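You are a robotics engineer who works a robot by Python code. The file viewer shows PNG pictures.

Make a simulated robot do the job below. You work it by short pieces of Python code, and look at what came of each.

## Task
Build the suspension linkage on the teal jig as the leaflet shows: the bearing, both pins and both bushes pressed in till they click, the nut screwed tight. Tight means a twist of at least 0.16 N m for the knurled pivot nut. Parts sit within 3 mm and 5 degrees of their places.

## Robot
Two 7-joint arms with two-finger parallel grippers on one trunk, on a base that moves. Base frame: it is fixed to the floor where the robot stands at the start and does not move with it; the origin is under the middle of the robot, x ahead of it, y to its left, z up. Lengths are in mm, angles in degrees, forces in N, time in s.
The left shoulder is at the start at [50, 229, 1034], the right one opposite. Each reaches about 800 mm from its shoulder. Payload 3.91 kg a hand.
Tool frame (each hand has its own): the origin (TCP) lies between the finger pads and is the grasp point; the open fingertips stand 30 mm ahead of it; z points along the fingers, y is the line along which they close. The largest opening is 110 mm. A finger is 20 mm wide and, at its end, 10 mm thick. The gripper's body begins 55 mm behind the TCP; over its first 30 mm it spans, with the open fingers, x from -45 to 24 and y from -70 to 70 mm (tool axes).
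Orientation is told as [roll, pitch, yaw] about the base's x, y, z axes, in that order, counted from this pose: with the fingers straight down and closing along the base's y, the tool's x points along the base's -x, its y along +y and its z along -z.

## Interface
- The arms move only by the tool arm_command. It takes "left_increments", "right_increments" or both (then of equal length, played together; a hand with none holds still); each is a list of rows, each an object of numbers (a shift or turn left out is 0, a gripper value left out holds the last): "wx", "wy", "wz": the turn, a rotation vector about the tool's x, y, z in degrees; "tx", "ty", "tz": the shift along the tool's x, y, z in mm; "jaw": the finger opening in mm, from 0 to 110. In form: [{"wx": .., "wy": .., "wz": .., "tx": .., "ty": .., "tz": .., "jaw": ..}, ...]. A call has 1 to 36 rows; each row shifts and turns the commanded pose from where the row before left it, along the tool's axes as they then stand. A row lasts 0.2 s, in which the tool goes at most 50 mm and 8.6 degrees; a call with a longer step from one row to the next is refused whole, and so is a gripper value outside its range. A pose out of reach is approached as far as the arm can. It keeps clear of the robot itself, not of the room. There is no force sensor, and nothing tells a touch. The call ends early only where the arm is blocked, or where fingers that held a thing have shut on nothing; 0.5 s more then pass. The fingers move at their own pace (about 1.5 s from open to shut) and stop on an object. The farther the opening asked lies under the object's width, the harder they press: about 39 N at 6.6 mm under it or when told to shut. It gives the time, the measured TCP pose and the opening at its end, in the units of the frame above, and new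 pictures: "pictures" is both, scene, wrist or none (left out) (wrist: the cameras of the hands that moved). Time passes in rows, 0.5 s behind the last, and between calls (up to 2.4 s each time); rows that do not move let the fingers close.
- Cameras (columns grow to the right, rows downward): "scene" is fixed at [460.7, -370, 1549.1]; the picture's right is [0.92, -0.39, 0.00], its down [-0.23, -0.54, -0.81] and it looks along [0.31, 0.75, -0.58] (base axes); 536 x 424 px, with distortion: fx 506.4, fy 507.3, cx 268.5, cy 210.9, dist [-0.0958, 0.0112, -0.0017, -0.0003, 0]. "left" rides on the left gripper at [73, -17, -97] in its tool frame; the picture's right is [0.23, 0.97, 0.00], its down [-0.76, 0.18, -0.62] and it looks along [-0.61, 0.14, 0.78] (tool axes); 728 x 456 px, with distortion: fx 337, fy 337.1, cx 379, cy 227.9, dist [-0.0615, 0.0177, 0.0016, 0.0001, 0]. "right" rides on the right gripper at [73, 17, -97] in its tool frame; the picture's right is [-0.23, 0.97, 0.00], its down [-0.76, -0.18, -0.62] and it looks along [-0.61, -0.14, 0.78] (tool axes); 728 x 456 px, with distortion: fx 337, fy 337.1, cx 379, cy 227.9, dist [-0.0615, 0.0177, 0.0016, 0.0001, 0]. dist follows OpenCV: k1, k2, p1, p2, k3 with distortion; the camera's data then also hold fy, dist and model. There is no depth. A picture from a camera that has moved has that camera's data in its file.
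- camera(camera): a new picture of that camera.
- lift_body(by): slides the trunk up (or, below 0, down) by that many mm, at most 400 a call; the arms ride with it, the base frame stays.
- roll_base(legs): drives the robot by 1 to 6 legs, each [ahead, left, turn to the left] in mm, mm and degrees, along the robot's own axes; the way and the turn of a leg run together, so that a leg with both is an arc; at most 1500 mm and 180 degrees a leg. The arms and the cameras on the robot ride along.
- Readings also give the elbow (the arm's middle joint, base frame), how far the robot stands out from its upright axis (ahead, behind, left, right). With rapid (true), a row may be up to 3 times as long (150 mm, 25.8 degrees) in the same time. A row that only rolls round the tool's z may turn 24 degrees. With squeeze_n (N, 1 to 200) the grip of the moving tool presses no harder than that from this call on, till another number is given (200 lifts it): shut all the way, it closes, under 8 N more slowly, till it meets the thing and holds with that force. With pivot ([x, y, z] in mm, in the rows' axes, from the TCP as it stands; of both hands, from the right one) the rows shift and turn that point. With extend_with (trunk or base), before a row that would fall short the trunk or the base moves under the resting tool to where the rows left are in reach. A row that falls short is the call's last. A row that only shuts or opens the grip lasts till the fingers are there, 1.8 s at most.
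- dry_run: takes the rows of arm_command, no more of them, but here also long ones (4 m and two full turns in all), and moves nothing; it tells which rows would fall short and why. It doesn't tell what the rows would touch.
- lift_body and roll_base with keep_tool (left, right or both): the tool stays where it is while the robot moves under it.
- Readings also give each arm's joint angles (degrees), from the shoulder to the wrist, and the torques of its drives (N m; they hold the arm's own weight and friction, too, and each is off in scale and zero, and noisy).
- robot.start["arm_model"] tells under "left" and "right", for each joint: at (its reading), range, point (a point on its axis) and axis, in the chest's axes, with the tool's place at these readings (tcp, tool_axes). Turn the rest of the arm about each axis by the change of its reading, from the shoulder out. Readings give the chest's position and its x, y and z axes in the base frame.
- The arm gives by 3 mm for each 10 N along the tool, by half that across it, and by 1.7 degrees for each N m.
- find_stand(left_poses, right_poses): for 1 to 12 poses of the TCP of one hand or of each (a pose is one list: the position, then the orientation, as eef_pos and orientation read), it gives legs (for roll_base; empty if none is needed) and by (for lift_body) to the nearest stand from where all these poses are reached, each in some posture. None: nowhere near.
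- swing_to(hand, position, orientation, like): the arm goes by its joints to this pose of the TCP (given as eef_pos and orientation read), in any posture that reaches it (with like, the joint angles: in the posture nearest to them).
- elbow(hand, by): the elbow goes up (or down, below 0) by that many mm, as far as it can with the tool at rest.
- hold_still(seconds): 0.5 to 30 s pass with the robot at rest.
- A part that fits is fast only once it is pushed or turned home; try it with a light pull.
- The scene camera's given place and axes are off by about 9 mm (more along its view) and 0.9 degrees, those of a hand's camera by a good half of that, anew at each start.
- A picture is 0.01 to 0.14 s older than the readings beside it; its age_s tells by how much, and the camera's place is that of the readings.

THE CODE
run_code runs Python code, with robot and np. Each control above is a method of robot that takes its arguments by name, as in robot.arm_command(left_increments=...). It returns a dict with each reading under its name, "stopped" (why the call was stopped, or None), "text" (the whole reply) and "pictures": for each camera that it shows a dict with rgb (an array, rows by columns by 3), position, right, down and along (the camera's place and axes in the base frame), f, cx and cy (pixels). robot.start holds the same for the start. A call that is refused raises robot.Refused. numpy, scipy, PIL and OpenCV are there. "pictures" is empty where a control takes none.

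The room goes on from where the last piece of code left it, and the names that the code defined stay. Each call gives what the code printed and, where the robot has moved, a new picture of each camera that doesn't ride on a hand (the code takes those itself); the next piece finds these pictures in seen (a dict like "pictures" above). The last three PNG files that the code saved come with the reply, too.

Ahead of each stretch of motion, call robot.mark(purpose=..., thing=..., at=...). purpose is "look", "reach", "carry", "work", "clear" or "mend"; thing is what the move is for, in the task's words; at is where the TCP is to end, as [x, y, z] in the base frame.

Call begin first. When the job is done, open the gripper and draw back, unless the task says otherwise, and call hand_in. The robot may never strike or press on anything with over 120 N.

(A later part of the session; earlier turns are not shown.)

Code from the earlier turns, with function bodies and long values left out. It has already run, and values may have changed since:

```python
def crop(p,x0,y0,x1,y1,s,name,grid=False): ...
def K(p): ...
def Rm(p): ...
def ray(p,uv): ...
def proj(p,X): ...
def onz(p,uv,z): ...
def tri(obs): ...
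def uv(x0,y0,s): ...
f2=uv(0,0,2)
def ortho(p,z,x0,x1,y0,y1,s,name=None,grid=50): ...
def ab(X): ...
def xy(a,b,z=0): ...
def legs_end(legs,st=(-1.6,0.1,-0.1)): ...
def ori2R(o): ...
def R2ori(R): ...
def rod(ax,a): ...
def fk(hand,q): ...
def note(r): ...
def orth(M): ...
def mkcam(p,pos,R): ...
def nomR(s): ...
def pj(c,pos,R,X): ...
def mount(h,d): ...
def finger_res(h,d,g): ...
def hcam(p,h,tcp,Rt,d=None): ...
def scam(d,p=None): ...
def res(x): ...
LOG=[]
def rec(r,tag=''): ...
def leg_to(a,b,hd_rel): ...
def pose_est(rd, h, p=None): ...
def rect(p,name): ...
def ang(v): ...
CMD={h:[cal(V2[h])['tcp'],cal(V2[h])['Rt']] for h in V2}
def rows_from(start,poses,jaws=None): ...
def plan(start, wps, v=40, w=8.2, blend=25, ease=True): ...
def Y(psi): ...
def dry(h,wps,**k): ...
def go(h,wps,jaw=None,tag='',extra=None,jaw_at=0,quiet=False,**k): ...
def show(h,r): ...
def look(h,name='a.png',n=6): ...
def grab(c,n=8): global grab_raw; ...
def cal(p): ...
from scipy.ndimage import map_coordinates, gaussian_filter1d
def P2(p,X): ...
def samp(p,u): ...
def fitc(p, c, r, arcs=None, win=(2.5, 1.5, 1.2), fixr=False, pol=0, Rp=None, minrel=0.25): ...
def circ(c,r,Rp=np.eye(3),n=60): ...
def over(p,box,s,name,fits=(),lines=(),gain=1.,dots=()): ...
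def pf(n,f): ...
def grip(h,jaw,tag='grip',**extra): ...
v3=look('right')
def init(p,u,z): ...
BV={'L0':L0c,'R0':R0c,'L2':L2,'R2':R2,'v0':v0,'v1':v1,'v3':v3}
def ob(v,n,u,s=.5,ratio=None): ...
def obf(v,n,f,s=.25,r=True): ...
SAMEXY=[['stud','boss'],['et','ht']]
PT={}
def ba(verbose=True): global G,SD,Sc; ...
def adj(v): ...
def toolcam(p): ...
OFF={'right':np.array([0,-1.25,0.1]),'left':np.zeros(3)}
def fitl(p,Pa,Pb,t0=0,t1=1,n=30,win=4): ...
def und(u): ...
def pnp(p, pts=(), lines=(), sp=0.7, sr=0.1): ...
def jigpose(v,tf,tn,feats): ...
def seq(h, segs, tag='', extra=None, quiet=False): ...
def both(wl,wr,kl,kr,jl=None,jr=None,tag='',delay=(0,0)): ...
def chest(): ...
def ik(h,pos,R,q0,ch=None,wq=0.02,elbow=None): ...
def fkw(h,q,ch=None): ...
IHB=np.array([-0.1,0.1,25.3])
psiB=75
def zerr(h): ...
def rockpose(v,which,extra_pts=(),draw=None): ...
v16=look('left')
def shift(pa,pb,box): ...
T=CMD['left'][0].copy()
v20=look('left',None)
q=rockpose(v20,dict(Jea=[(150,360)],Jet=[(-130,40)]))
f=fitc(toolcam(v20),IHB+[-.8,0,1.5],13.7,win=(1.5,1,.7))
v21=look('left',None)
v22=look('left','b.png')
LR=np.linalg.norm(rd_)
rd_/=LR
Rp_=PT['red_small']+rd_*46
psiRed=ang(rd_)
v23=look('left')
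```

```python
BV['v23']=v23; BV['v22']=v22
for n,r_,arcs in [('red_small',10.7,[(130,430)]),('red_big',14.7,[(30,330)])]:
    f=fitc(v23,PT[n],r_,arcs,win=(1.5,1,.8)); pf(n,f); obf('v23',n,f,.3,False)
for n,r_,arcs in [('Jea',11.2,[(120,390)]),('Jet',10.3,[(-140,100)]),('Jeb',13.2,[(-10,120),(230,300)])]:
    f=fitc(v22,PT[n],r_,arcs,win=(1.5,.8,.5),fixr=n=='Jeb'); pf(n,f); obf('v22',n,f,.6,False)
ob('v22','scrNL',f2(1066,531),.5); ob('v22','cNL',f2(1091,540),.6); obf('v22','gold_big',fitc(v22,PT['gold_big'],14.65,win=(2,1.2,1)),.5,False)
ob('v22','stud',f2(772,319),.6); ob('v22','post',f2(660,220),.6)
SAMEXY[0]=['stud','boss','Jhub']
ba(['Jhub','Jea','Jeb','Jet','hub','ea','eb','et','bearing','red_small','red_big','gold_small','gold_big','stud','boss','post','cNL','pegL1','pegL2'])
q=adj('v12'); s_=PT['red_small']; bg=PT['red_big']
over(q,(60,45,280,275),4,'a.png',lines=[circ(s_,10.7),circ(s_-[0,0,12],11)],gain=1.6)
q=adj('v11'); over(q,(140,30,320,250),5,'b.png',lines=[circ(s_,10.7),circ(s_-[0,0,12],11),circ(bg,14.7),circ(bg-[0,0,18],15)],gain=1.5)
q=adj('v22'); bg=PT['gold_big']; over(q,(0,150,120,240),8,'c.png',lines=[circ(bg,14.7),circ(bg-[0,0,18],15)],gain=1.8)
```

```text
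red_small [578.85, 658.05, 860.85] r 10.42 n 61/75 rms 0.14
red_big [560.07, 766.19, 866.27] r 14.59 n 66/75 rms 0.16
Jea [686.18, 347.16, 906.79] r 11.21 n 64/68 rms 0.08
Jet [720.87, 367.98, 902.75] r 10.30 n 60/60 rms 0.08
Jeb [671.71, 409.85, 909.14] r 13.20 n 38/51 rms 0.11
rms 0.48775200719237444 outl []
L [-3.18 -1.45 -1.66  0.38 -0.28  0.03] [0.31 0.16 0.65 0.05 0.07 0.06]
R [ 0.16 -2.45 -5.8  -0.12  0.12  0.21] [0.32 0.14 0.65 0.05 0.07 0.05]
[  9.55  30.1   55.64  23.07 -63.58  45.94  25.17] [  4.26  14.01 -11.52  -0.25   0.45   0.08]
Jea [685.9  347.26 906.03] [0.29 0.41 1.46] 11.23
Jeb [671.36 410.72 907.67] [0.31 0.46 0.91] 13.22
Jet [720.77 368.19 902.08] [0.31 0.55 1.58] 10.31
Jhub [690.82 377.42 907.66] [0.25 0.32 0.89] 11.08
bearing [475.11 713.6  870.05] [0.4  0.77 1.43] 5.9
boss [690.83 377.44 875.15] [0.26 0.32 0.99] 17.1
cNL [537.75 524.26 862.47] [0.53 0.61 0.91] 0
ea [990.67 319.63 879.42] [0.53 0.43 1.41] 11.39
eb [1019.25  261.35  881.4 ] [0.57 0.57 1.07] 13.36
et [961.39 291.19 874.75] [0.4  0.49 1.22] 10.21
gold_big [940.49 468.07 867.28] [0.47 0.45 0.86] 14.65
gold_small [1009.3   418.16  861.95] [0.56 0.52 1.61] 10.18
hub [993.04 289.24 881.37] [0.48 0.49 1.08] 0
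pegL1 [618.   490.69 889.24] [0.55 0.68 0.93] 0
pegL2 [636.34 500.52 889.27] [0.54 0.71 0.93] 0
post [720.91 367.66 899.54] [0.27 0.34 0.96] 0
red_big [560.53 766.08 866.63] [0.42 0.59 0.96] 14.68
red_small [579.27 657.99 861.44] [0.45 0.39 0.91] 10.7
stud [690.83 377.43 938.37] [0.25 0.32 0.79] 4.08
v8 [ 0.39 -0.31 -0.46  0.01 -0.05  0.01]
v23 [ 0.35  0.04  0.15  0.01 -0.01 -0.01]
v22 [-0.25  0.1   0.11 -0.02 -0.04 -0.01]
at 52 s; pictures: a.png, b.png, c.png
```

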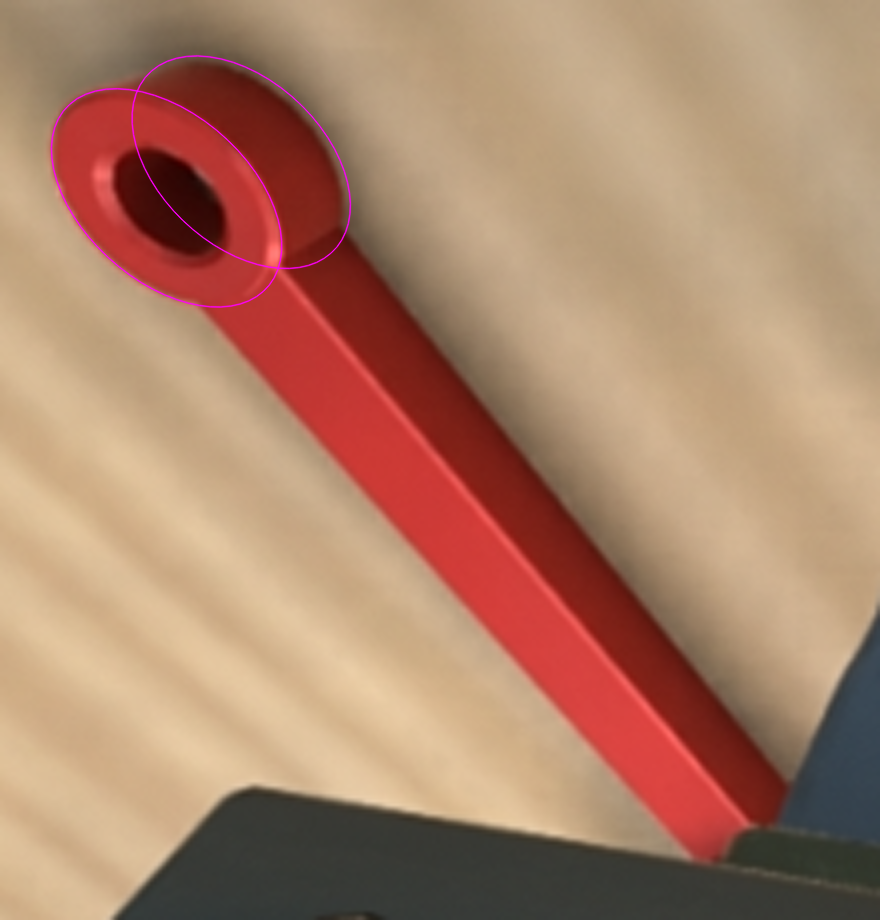

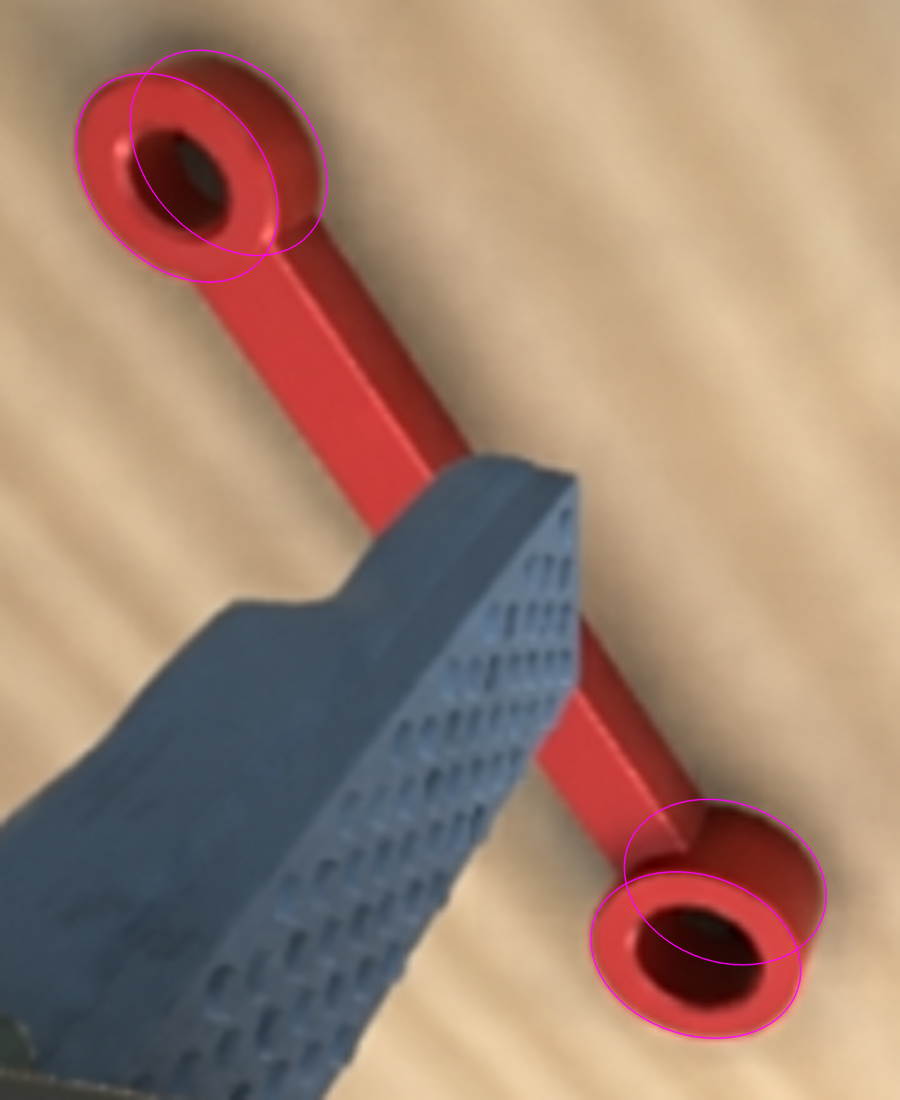

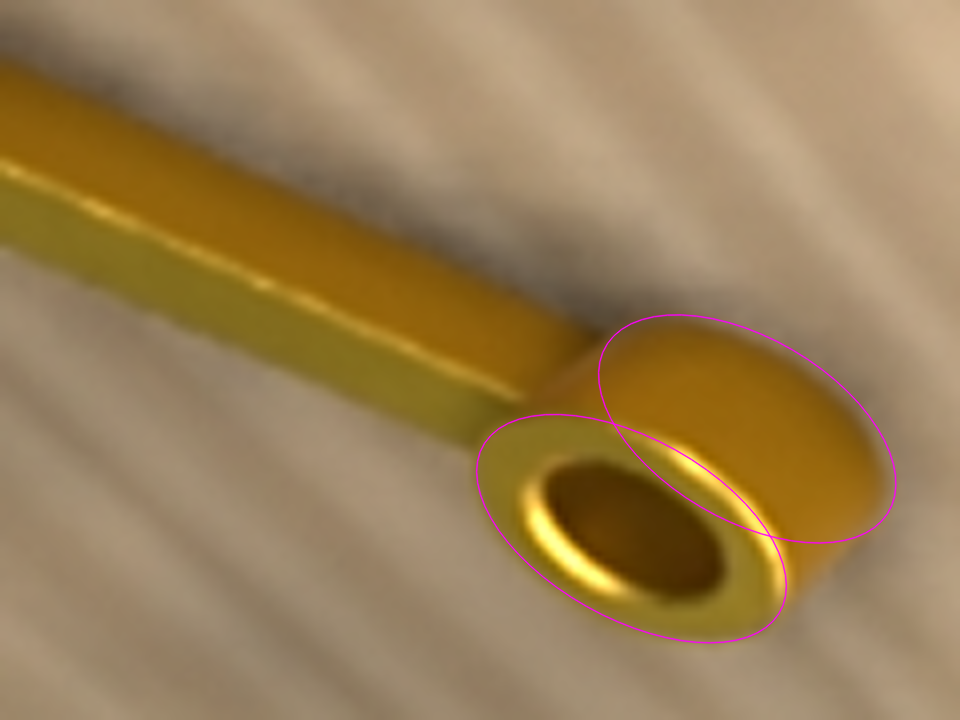

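```python
def prof(p,X0,d,s,along=None,half=3):
    # colour profile along X0+s*d, averaged a little along 'along'
    offs=[np.zeros(3)] if along is None else [along*t for t in np.linspace(-half,half,13)]
    I=np.mean([samp(p,P2(p,X0+o+s[:,None]*d)) for o in offs],0)
    g=np.linalg.norm(gaussian_filter1d(I,.25/(s[1]-s[0]),axis=0,order=1,mode='nearest'),axis=1)/(s[1]-s[0])
    from scipy.signal import find_peaks
    k,_=find_peaks(g,height=4,distance=int(.8/(s[1]-s[0])))
    return [(round(float(s[i]),1),int(g[i])) for i in k]
Z=np.array([0,0,1.])
s_=PT['red_small']; u_=PT['red_big']-s_; u_[2]=0; u_/=np.linalg.norm(u_); n_=np.cross(Z,u_)
for t in [18,40,60,85]:
    print('v23',t,prof(adj('v23'),s_+u_*t,n_,np.arange(-10,10,.05),u_))
for vn,ts in [('v12',[16,30,45,60,80]),('v11',[16,30,76,88])]:
    for t in ts:
        X=s_+u_*t; X[2]=0
        print(vn,t,'near',prof(adj(vn),X+n_*6,Z,np.arange(845,868,.05),u_),'far',prof(adj(vn),X-n_*6,Z,np.arange(855,868,.05),u_))
s_=PT['gold_small']; u_=PT['gold_big']-s_; u_[2]=0; print(np.linalg.norm(u_)); u_/=np.linalg.norm(u_); n_=np.cross(Z,u_)
for t in [18,40,60]: print('v10',t,prof(adj('v10'),s_+u_*t,n_,np.arange(-10,10,.05),u_))
for vn in ['v14','v22']:
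    for t in [16,30,45,60]:
        X=s_+u_*t; X[2]=0
        print(vn,t,'near',prof(adj(vn),X+n_*5.5,Z,np.arange(845,868,.05),u_),'far',prof(adj(vn),X-n_*5.5,Z,np.arange(858,870,.05),u_))
t=toolcam(v3); over(t,(320,130,460,285),7,'a.png')
q=adj('v22'); over(q,(370,130,450,215),12,'b.png',lines=[circ(PT['Jeb'],13.2),circ(PT['Jeb']-[0,0,25],13.5),circ(PT['Jeb']-[0,0,8],5.3)])
q=adj('v8'); over(q,(370,45,470,150),10,'c.png',lines=[circ(PT['Jea'],11.2),circ(PT['Jea']-[0,0,8],11.5),circ(PT['Jea']-[0,0,22],11.2),circ(PT['Jea']-[0,0,30],11.5)],gain=1.3)
```

```text
v23 18 [(-9.4, 15), (-7.1, 35), (-5.6, 36), (5.6, 35), (9.5, 6)]
v23 40 [(-9.4, 14), (-7.1, 27), (-6.3, 28), (-5.5, 50), (5.7, 38), (9.3, 6)]
v23 60 [(-9.1, 9), (-5.5, 55), (5.9, 33), (9.4, 9)]
v23 85 [(-9.4, 6), (-5.6, 57), (5.3, 38), (9.2, 6)]
v12 16 near [(847.3, 8), (850.4, 31), (861.7, 55), (863.0, 25)] far [(861.3, 52), (865.2, 8)]
v12 30 near [(847.6, 6), (850.3, 37), (861.7, 55), (863.0, 21)] far [(861.2, 48), (863.9, 7), (864.9, 7)]
v12 45 near [(846.3, 6), (850.2, 39), (852.0, 6), (861.6, 55), (863.0, 20)] far [(861.2, 49), (863.6, 6)]
v12 60 near [(847.1, 6), (850.2, 35), (851.9, 5), (861.5, 56), (863.0, 17)] far [(861.1, 50)]
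v12 80 near [(847.2, 7), (850.1, 32), (861.4, 58), (863.0, 19)] far [(861.0, 36)]
v11 16 near [(845.9, 4), (850.7, 23), (853.1, 4), (861.9, 33), (863.9, 13)] far [(861.3, 24), (867.1, 5)]
v11 30 near [(850.6, 23), (853.1, 4), (861.9, 34), (863.9, 12)] far [(861.3, 23), (867.3, 5)]
v11 76 near [(850.5, 18), (861.6, 29), (863.9, 10)] far [(860.9, 9), (866.2, 4)]
v11 88 near [(850.5, 18), (853.6, 4), (861.6, 24), (863.9, 11)] far [(861.0, 14), (865.3, 4)]
85.00938443192037
v10 18 [(-9.2, 8), (-5.4, 81), (-3.0, 4), (4.6, 19), (5.8, 104), (9.4, 6)]
v10 40 [(-5.5, 96), (5.8, 112), (9.6, 4)]
v10 60 [(-9.2, 14), (-7.6, 14), (-5.8, 131), (5.8, 124), (9.5, 4)]
v14 16 near [(845.6, 7), (850.2, 11), (861.5, 20), (863.3, 11)] far [(862.7, 15)]
v14 30 near [(849.9, 13), (861.4, 21), (863.1, 18)] far [(862.4, 15)]
v14 45 near [(845.5, 5), (850.2, 12), (861.4, 16), (863.1, 16)] far [(862.5, 18)]
v14 60 near [(847.1, 4), (850.2, 10), (861.4, 20), (863.2, 16)] far [(862.5, 16), (866.6, 4)]
v22 16 near [(845.5, 7), (849.7, 6)] far [(859.6, 4), (869.5, 4)]
v22 30 near [(846.7, 6), (849.9, 13), (861.4, 21), (863.0, 20)] far [(862.5, 15)]
v22 45 near [(845.5, 5), (850.2, 12), (861.4, 21), (863.0, 21)] far [(862.4, 18)]
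v22 60 near [(849.8, 10), (861.4, 21), (863.1, 19)] far [(862.4, 15), (866.1, 4)]
at 52 s; pictures: a.png, b.png, c.png
```

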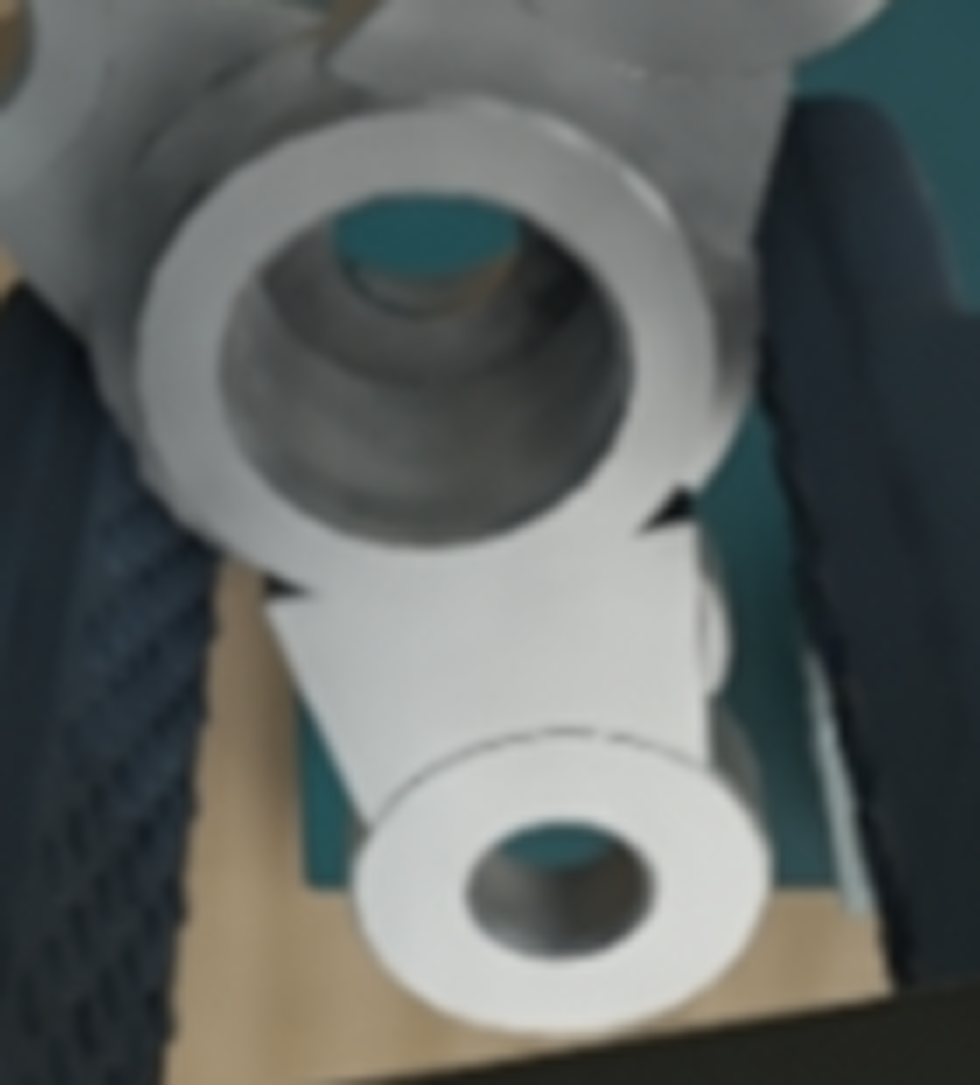

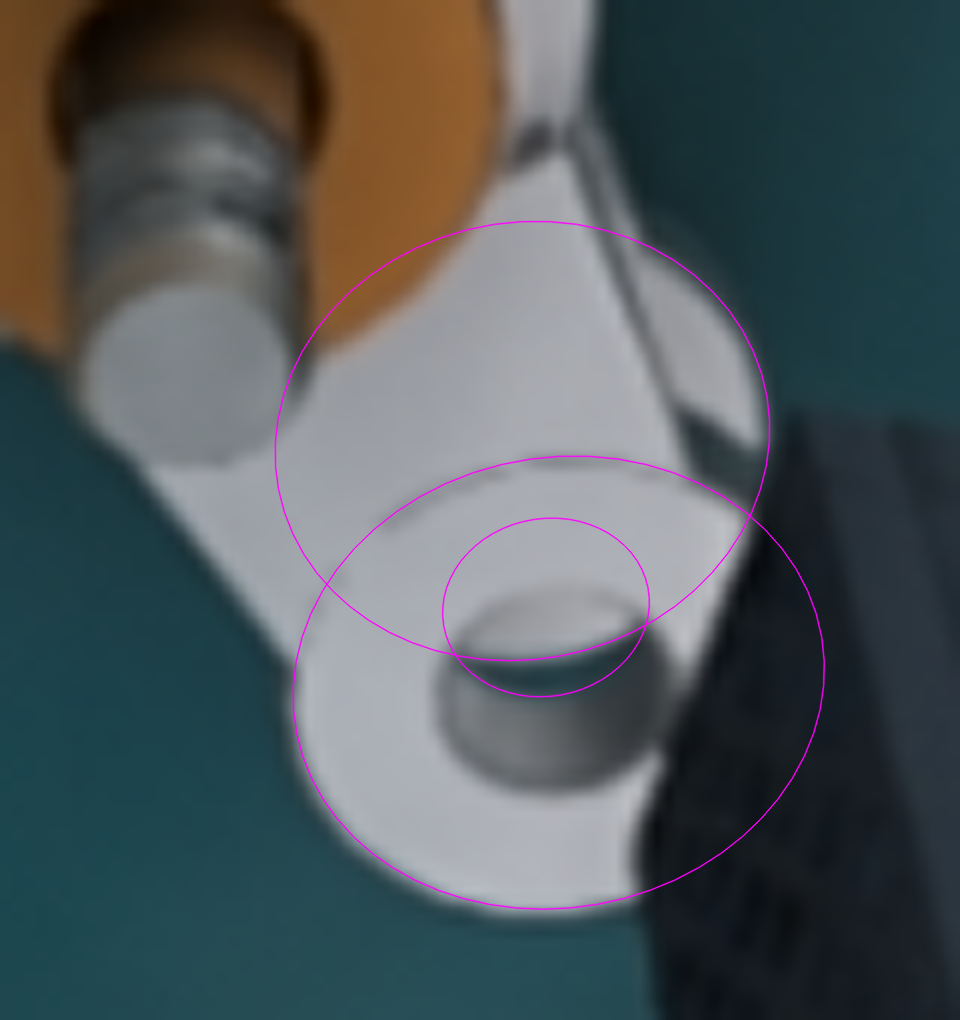

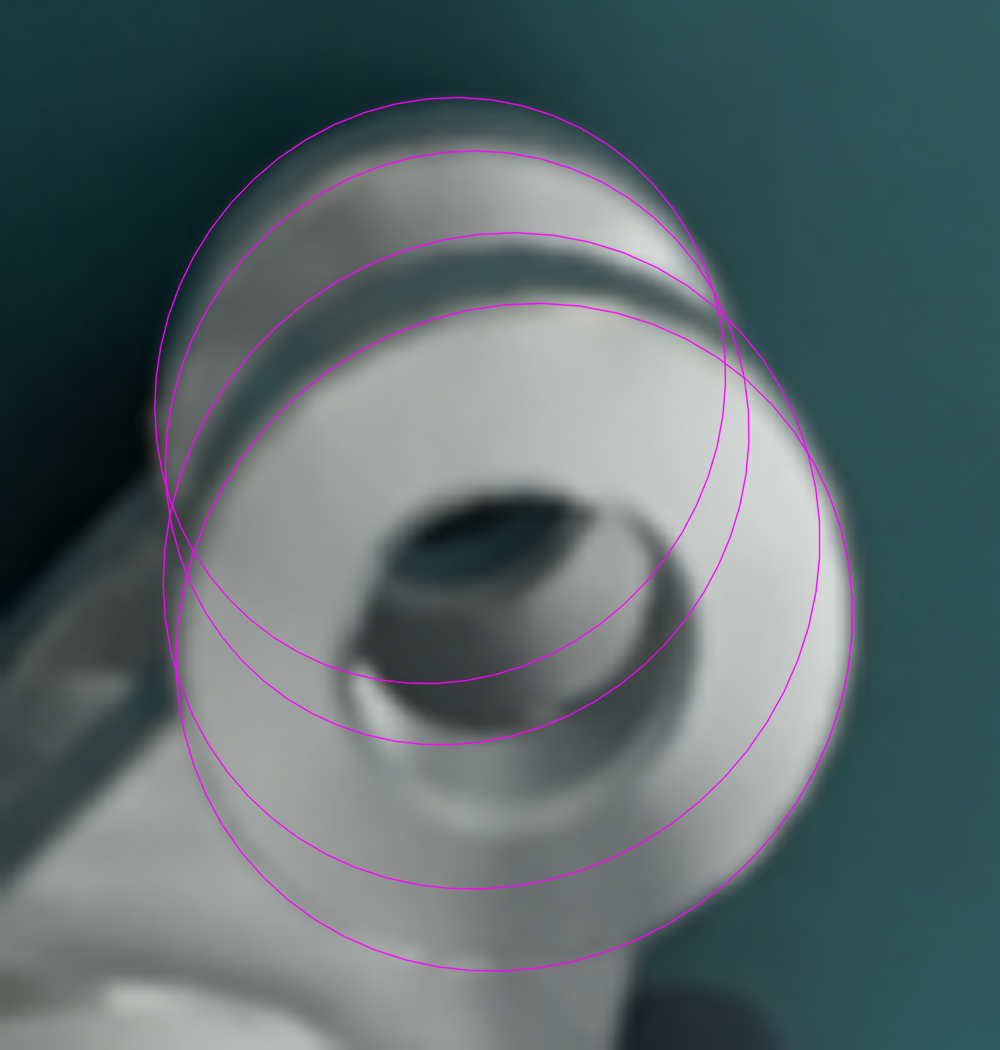

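```python
r=seq('left',[('m',[([571.6,702.7,882.3],Y(99.7))],dict(v=20),24),('j',0)])
v24=look('left',None)
f=fitc(v24,PT['red_small'],10.7,[(130,430)],win=(1.5,1,.8)); pf('small',f)
t=toolcam(v24); c=v24['Rt'].T@(f['c']-v24['tcp']); print(c)
for x in [30,20,-25,-45]: print(x,prof(t,np.array([x,0,c[2]]),np.array([0,1.,0]),np.arange(-9,9,.05),np.array([1.,0,0])))
over(v24,(0,0,728,340),2,'a.png',[f]); IHR=c
```

```text
t=54.4 cmd [571.6 702.7 882.3] [ 0.   0.  99.7] meas-cmd [ 0.1  1.2 -0.3] [0.1, 0.2, 99.4] gap 11.1 
   q [86.4, 52.7, -103.1, 112.6, 81.8, -76.1, 130.1] tq [9.66, 0.74, 7.99, -0.49, -0.08, -0.02, 0.17] elbow [311.5, 835.6, 1147.5] chest [331.0, 307.2, 1163.8] ["left joints allow a turn about the tool's z of: [300.0, -40.0]"]
view 24 [(array([ 0.1,  1.2, -0.3]), array([-0.21,  0.07, -0.3 ])), (array([ 1.11,  1.05, -0.44]), array([-0.16,  0.01, -0.13])), (array([0.92, 1.77, 0.13]), array([-0.16,  0.04, -0.25]))]
small [579.78, 658.52, 861.44] r 10.31 n 56/75 rms 0.09
[46.1  0.1 20.8]
30 [(-8.6, 9), (-7.2, 55), (-6.2, 31), (-5.5, 31), (5.6, 40), (8.3, 6)]
20 [(-8.6, 13), (-7.2, 63), (-6.2, 30), (-5.4, 28), (-0.9, 4), (5.7, 26), (8.5, 10)]
-25 [(-5.7, 5), (-4.3, 13), (0.5, 87), (5.5, 37), (8.6, 5)]
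-45 [(-1.4, 5), (4.9, 73), (6.2, 71), (8.5, 18)]
at 54 s; pictures: scene, a.png
```

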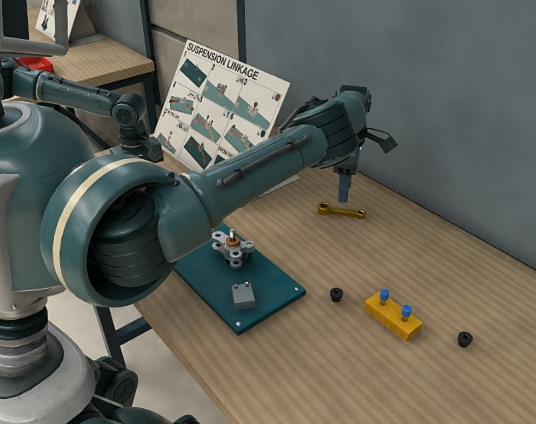

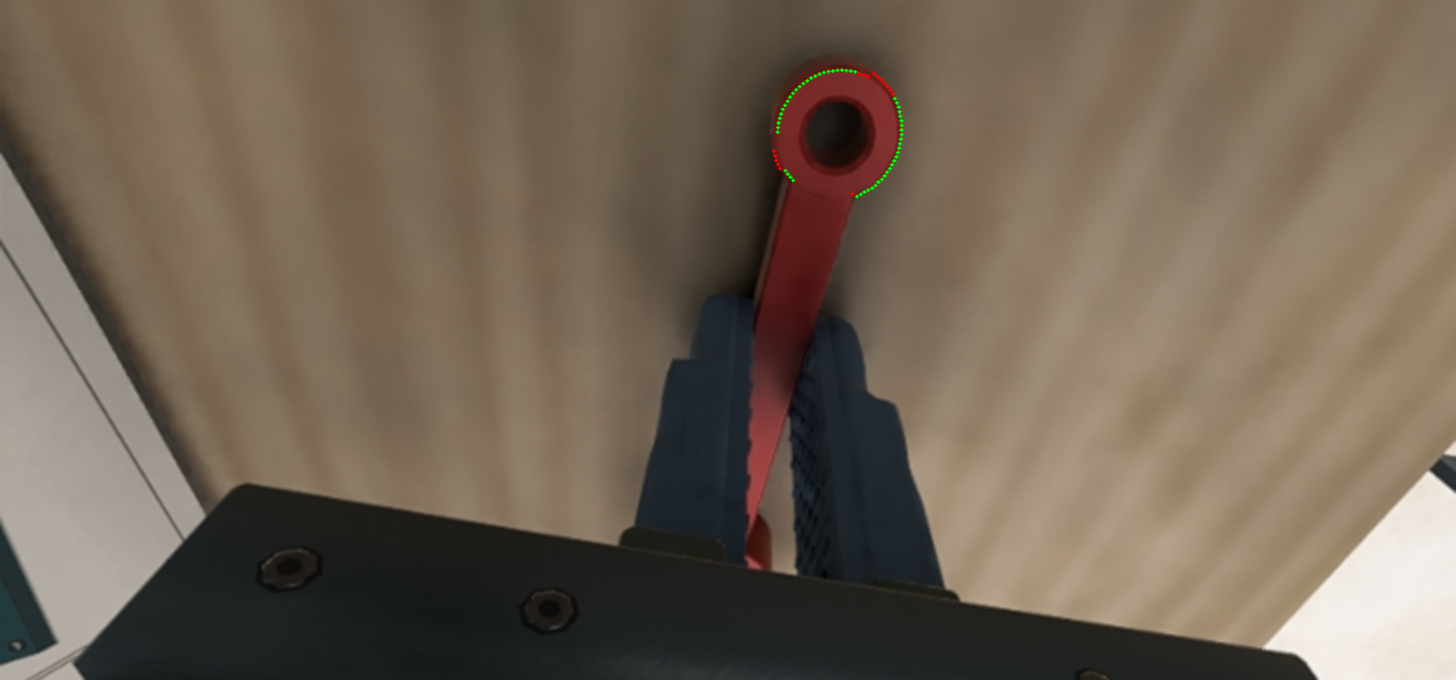

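```python
IHR=np.array([46.3,0,20.6])
pc=(PT['pegL1']+PT['pegL2'])/2; uR=pc-PT['Jeb']; uR[2]=0; print(np.linalg.norm(uR)); uR/=np.linalg.norm(uR); psiL=ang(uR); print(psiL, ang(PT['pegL1']-PT['pegL2'])+270)
OFF['left']=np.array([0,0.5,0.3])
TF=PT['Jeb']+uR*IHR[0]-OFF['left']; TF[2]=916.7
TP=TF+uR*28
robot.mark(purpose='carry',thing='red link',at=[float(x) for x in TF])
wps=[([573,698,930],Y(100)),(TP+uR*25+[0,0,30],Y(psiL)),(TP+[0,0,10],Y(psiL))]
d=dry('left',wps+[(TP,Y(psiL)),(TF,Y(psiL)),(TF+[0,0,50],Y(psiL))],v=15)
if 'every row' in d['text']:
    r=go('left',wps,v=32)
    v25=look('left')
```

```text
95.6976232955177
117.49791700792309 118.20408822997496
27 every row is in reach
t=57.2 cmd [637.  476.1 926.7] [  0.    0.  117.5] meas-cmd [-1.4  1.   0.8] [0.2, 0.3, 117.2] gap 11.0 
   q [56.2, 9.9, -65.5, 109.2, 61.7, -114.8, 172.2] tq [9.9, -1.52, 6.98, 2.41, -0.03, 0.12, 0.1] elbow [461.0, 691.7, 998.7] chest [331.1, 307.2, 1163.4] ["left joints allow a turn about the tool's z of: [350.0, 0.0]"]
view 25 [(array([-1.45,  0.98,  0.8 ]), array([-0.36,  0.04, -0.3 ])), (array([0.15, 0.29, 0.28]), array([-0.35,  0.04, -0.27])), (array([0.73, 0.61, 0.55]), array([-0.33, -0.02, -0.39]))]
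at 57 s; pictures: scene, a.png
```

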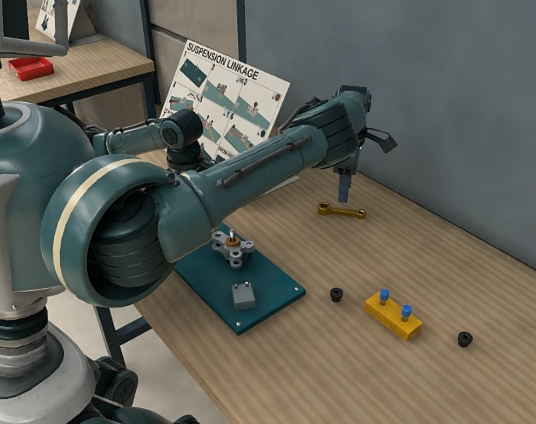

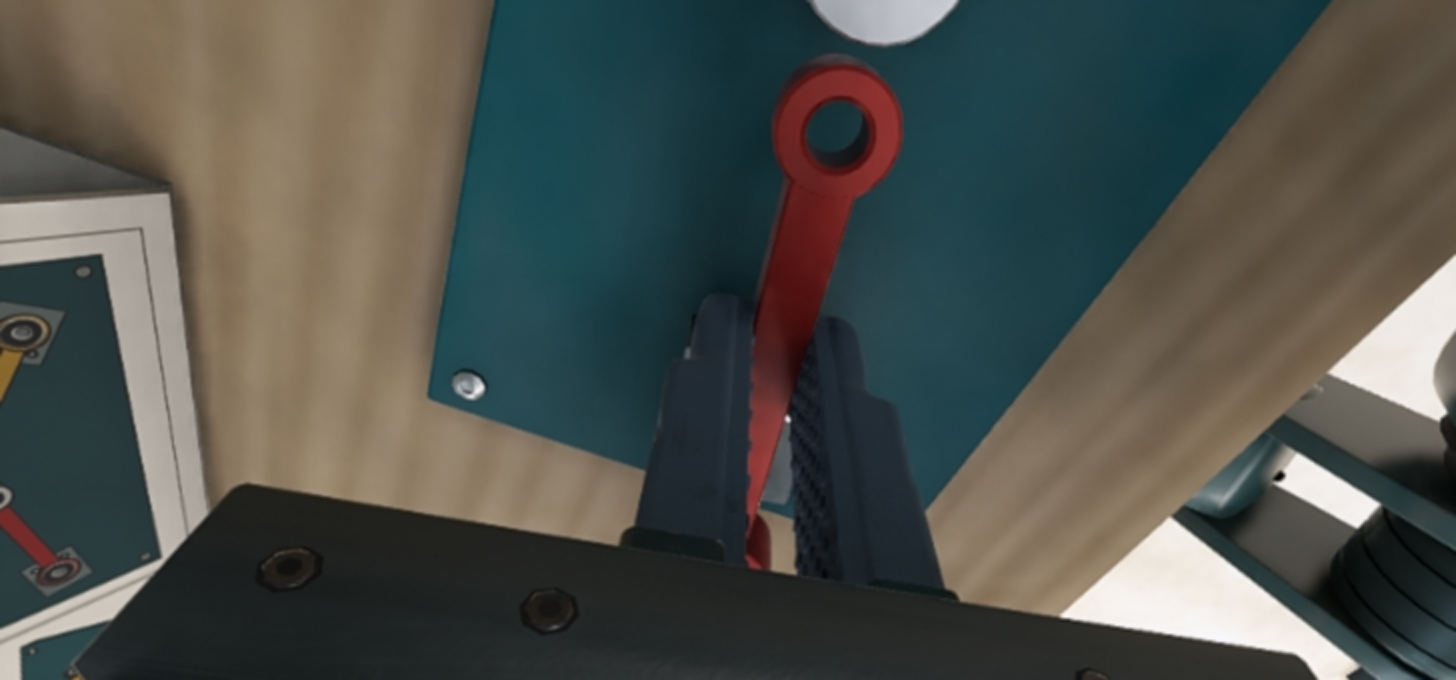

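```python
def jl(v,spec):
    ls=[];fs=[]
    for a,b,t0,t1 in spec:
        l=fitl(v,PT[a],PT[b],t0,t1); fs.append(l); ls+=[(PT[a],PT[b],u,.7) for u in l['pts']]
    return ls,fs
ls,fs=jl(v25,[('cFR','cFL',.68,.98),('cNR','cNL',.58,.88),('cFL','cNL',.03,.35)])
f=fitc(v25,PT['Jeb'],13.4,[(70,175)],win=(2,1,.6),fixr=True); pf('eb',f)
q=pnp(v25,[(PT['Jeb'],f['uv'],.6),(PT['scrFL'],f2(468,385),.7)],ls)
f_=fitc(q,PT['Jeb'],13.4,[(70,175)],win=(2,1,.6),fixr=True); pf('eb',f_)
print('shift in hand',shift(v24,v25,(395,40,445,95)))
se=q['tcp']+q['Rt']@IHR; nR=np.cross(Z,uR)
print('small eye',(se-f_['c'])@uR,(se-f_['c'])@nR,se[2],' at pegs',(q['tcp']+q['Rt']@np.array([-22,0,32.3])-pc)@nR)
over(q,(0,0,728,340),2,'a.png',fs+[f],dots=[PT['pegL1'],PT['pegL2']])
d=dry('left',[(TP,Y(psiL)),(TF,Y(psiL)),(TF-[0,0,2],Y(psiL))],v=4)
qq=np.array(LOG[-1][1]['left_joint angles'])
for X in [TP,(TP+TF)/2,TF]: print(ik('left',X,Y(psiL),qq))
```

```text
eb [671.42, 411.29, 907.67] r 13.40 n 23/27 rms 0.09
pnp d [ 0.16 -0.43  0.64 -0.01 -0.06 -0.03] sd [0.16 0.16 0.28 0.09 0.09 0.08] res [ 0.7  0.4  0.8  0.  -1.8 -0.7 -0.4  0.6  0.4  0.2] true-cmd [-0.03  0.2   1.18] [-0.36 -0.04 -0.35]
eb [671.43, 410.82, 907.67] r 13.40 n 23/27 rms 0.09
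shift in hand [0.54, 0.35, 0.89]
small eye 27.568925588286103 0.6086741811548764 907.5518200579439  at pegs 0.10506313982315921
12 every row is in reach
(array([  54.7,   10.1,  -65.9,  108.8,   59.8, -114. ,  171. ]), 2.0884625418980343)
(array([  54.8,    7.6,  -66.2,  106.7,   58.8, -114. ,  171. ]), 3.2178837832465437)
(array([  54.8,    5.1,  -66.5,  104.6,   57.9, -114. ,  171. ]), 4.000688136398684)
at 57 s; pictures: scene, a.png
```

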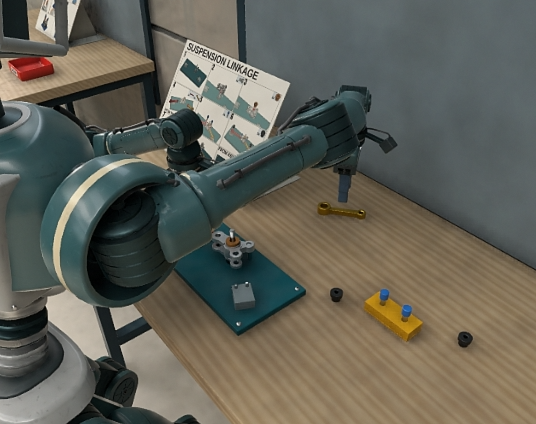

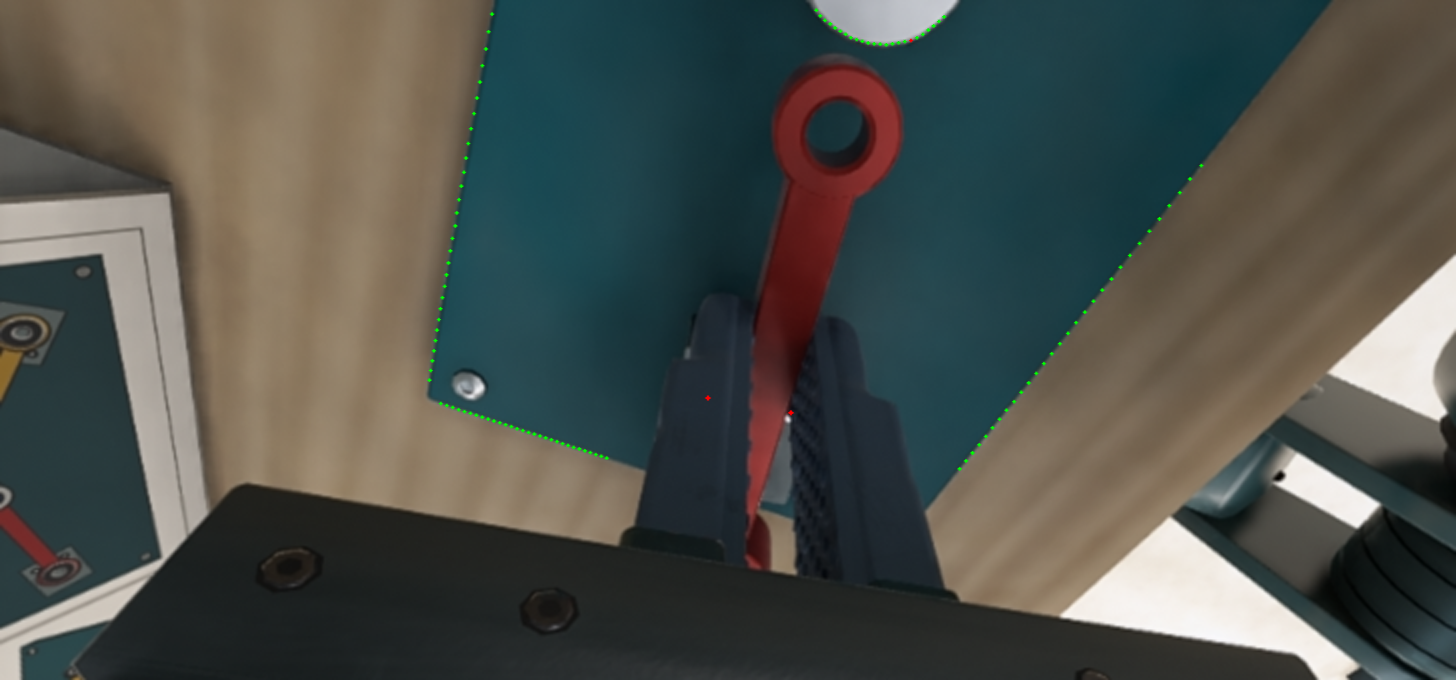

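```python
dz=np.array([0,0,-0.4])
r=go('left',[(TP+dz,Y(psiL)),(TF+dz+uR*1.0,Y(psiL))],v=5,blend=2.5)
v26=look('left')
f=fitc(v26,PT['Jeb'],13.3,[(-10,85),(150,250)],win=(2,1,.6)); pf('eb',f)
ls,fs=jl(v26,[('cFR','cFL',.62,.98),('cNR','cNL',.5,.82),('cFL','cNL',.03,.25)])
q=pnp(v26,[(PT['Jeb'],f['uv'],.6)],ls); f_=fitc(q,PT['Jeb'],13.3,[(-10,85),(150,250)],win=(2,1,.6))
se=q['tcp']+q['Rt']@IHR
print('small eye',(se-f_['c'])@uR,(se-f_['c'])@nR,se[2],' at pegs',(q['tcp']+q['Rt']@np.array([-49,0,32.3])-pc)@nR)
over(q,(360,10,490,140),8,'b.png',[f],lines=[circ(se,5.3),circ(se-[0,0,12],5.3)],gain=1.5)
```

```text
t=59.2 cmd [649.5 452.2 916.3] [  0.    0.  117.5] meas-cmd [-0.1  0.3  1.9] [-0.2, -0.1, 117.2] gap 11.0 
   q [56.1, 5.6, -67.7, 105.1, 59.2, -113.7, 172.7] tq [10.3, -3.07, 6.84, 2.08, -0.13, 0.01, 0.15] elbow [474.2, 672.5, 994.9] chest [331.0, 307.2, 1163.4] ["left joints allow a turn about the tool's z of: [350.0, 0.0]"]
view 26 [(array([-0.12,  0.33,  1.9 ]), array([ 0.18, -0.13, -0.3 ])), (array([-0.42,  1.23,  0.95]), array([ 0.17, -0.06, -0.28])), (array([-0.74,  1.94,  1.86]), array([ 0.12, -0.08, -0.29]))]
eb [671.74, 411.49, 907.67] r 13.23 n 40/49 rms 0.07
pnp d [-0.03 -0.73  0.44 -0.01 -0.07 -0.03] sd [0.18 0.2  0.3  0.09 0.1  0.09] res [ 1.2  0.5 -1.5 -0.2 -0.5  0.3  0.4  0.3] true-cmd [-0.46  0.44  2.01] [ 0.14 -0.16 -0.32]
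small eye 1.2358908126340515 0.8641574767452008 897.664489637875  at pegs 0.04140911666685311
at 59 s; pictures: scene, a.png, b.png
```

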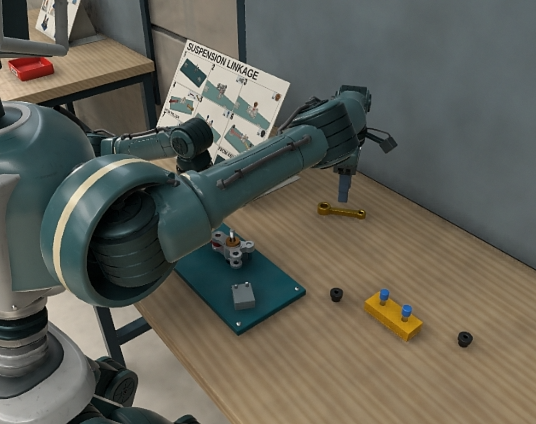

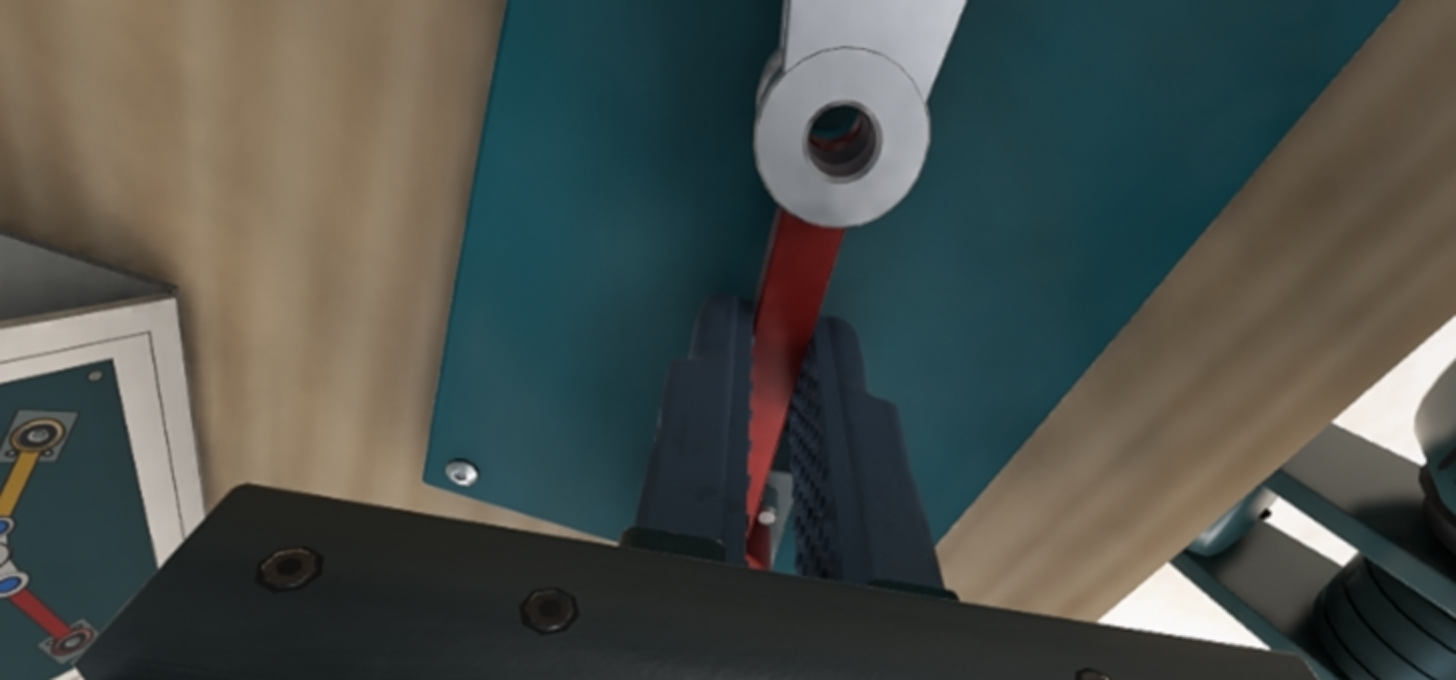

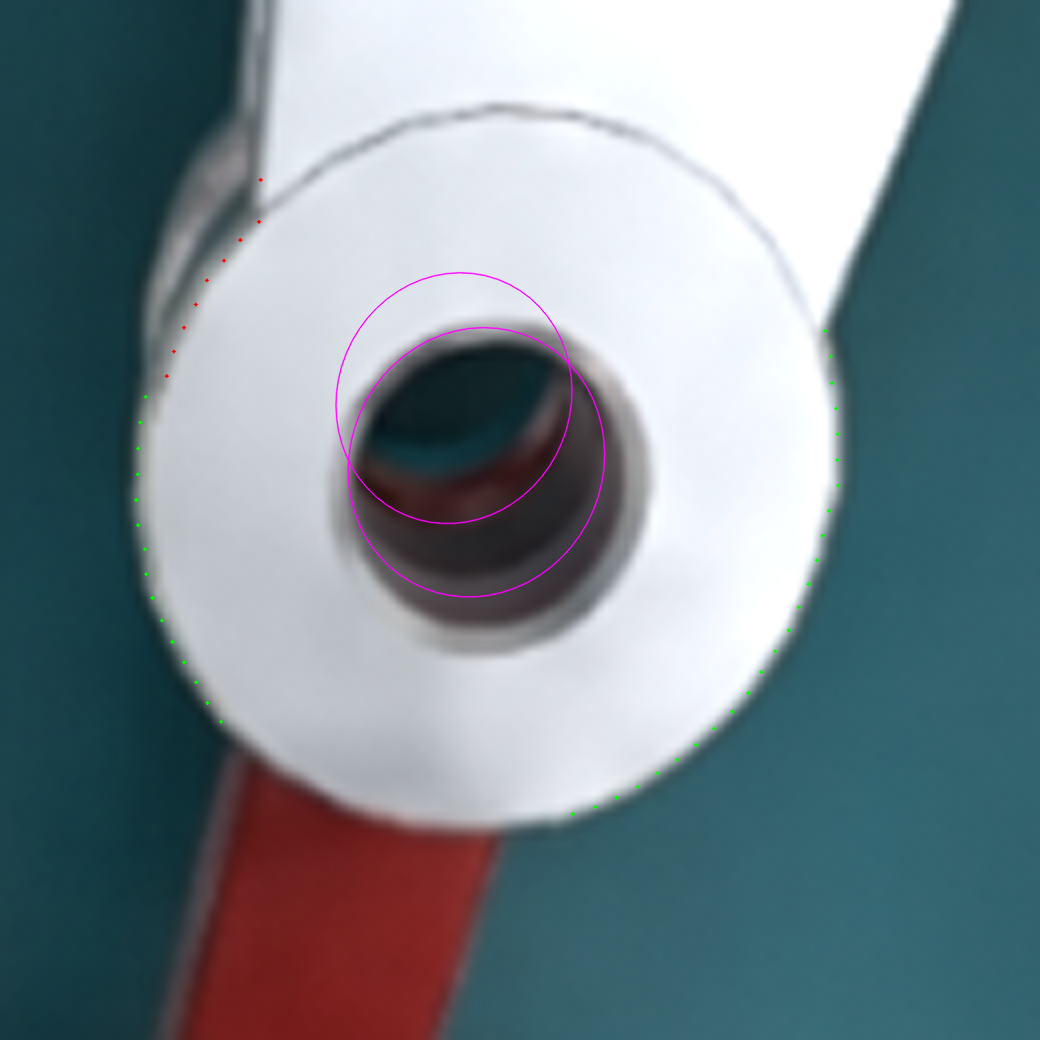

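```python
T=CMD['left'][0]-uR*1.2-nR*.75
r=go('left',[(T+[0,0,-.5],Y(psiL)),(T+[0,0,-3],Y(psiL))],v=2,blend=.5,ease=False)
v27=look('left')
def redcheck(v):
    f=fitc(v,PT['Jeb'],13.3,[(-10,85),(150,250)],win=(2,1,.6)); pf('eb',f)
    ls,fs=jl(v,[('cFR','cFL',.62,.98),('cNR','cNL',.5,.82),('cFL','cNL',.03,.25)])
    q=pnp(v,[(PT['Jeb'],f['uv'],.6)],ls); f_=fitc(q,PT['Jeb'],13.3,[(-10,85),(150,250)],win=(2,1,.6)); fh=fitc(q,f_['c'],5.9,win=(.6,.4)); pf('hole',fh); pf('eye',f_)
    se=q['tcp']+q['Rt']@IHR
    print('small eye',(se-fh['c'])@uR,(se-fh['c'])@nR,se[2],' at pegs',(q['tcp']+q['Rt']@np.array([-49,0,32.3])-pc)@nR)
    over(q,(360,10,490,140),8,'b.png',[fh],lines=[circ(se,5.3),circ(se-[0,0,12],5.3)],gain=1.5)
    t=toolcam(v)
    for x in [28,18]: print(x,prof(t,np.array([x,0,20.8]),np.array([0,1.,0]),np.arange(-9,9,.05),np.array([1.,0,0]),2))
    return q
q=redcheck(v27)
```

```text
t=60.0 cmd [650.7 451.5 913.3] [  0.    0.  117.5] meas-cmd [-0.1  0.4  2.8] [-0.2, 0.0, 117.1] gap 11.0 
   q [56.0, 5.5, -67.9, 104.7, 58.8, -113.2, 172.4] tq [8.92, -2.07, 6.22, 1.88, -0.16, 0.23, 0.04] elbow [478.3, 674.3, 993.6] chest [330.9, 307.2, 1163.5] ["left joints allow a turn about the tool's z of: [350.0, 0.0]"]
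view 27 [(array([-0.14,  0.44,  2.8 ]), array([ 0.09, -0.18, -0.4 ])), (array([0.18, 1.16, 1.92]), array([ 0.09, -0.26, -0.31])), (array([0.54, 1.44, 2.34]), array([ 0.04, -0.24, -0.31]))]
eb [671.86, 411.25, 907.67] r 13.23 n 39/49 rms 0.06
pnp d [-0.22 -0.5   0.27 -0.01 -0.06 -0.02] sd [0.17 0.19 0.29 0.08 0.09 0.09] res [ 1.   0.5 -1.2  0.  -0.5  0.3  0.3  0.4] true-cmd [-0.03  0.51  2.62] [ 0.06 -0.29 -0.36]
hole [671.29, 410.82, 907.67] r 6.08 n 59/90 rms 0.03
eye [671.56, 410.78, 907.67] r 13.26 n 39/49 rms 0.06
small eye -0.3257311095053499 -0.5541026734630603 895.3833500967385  at pegs -1.194742248627184
28 [(-7.2, 47), (-6.0, 40), (-3.4, 17), (-0.9, 8), (0.8, 5), (1.6, 6), (3.1, 4), (5.8, 33), (7.3, 8), (8.5, 7)]
18 [(-7.1, 32), (-6.0, 33), (5.7, 50)]
at 60 s; pictures: scene, a.png, b.png
```

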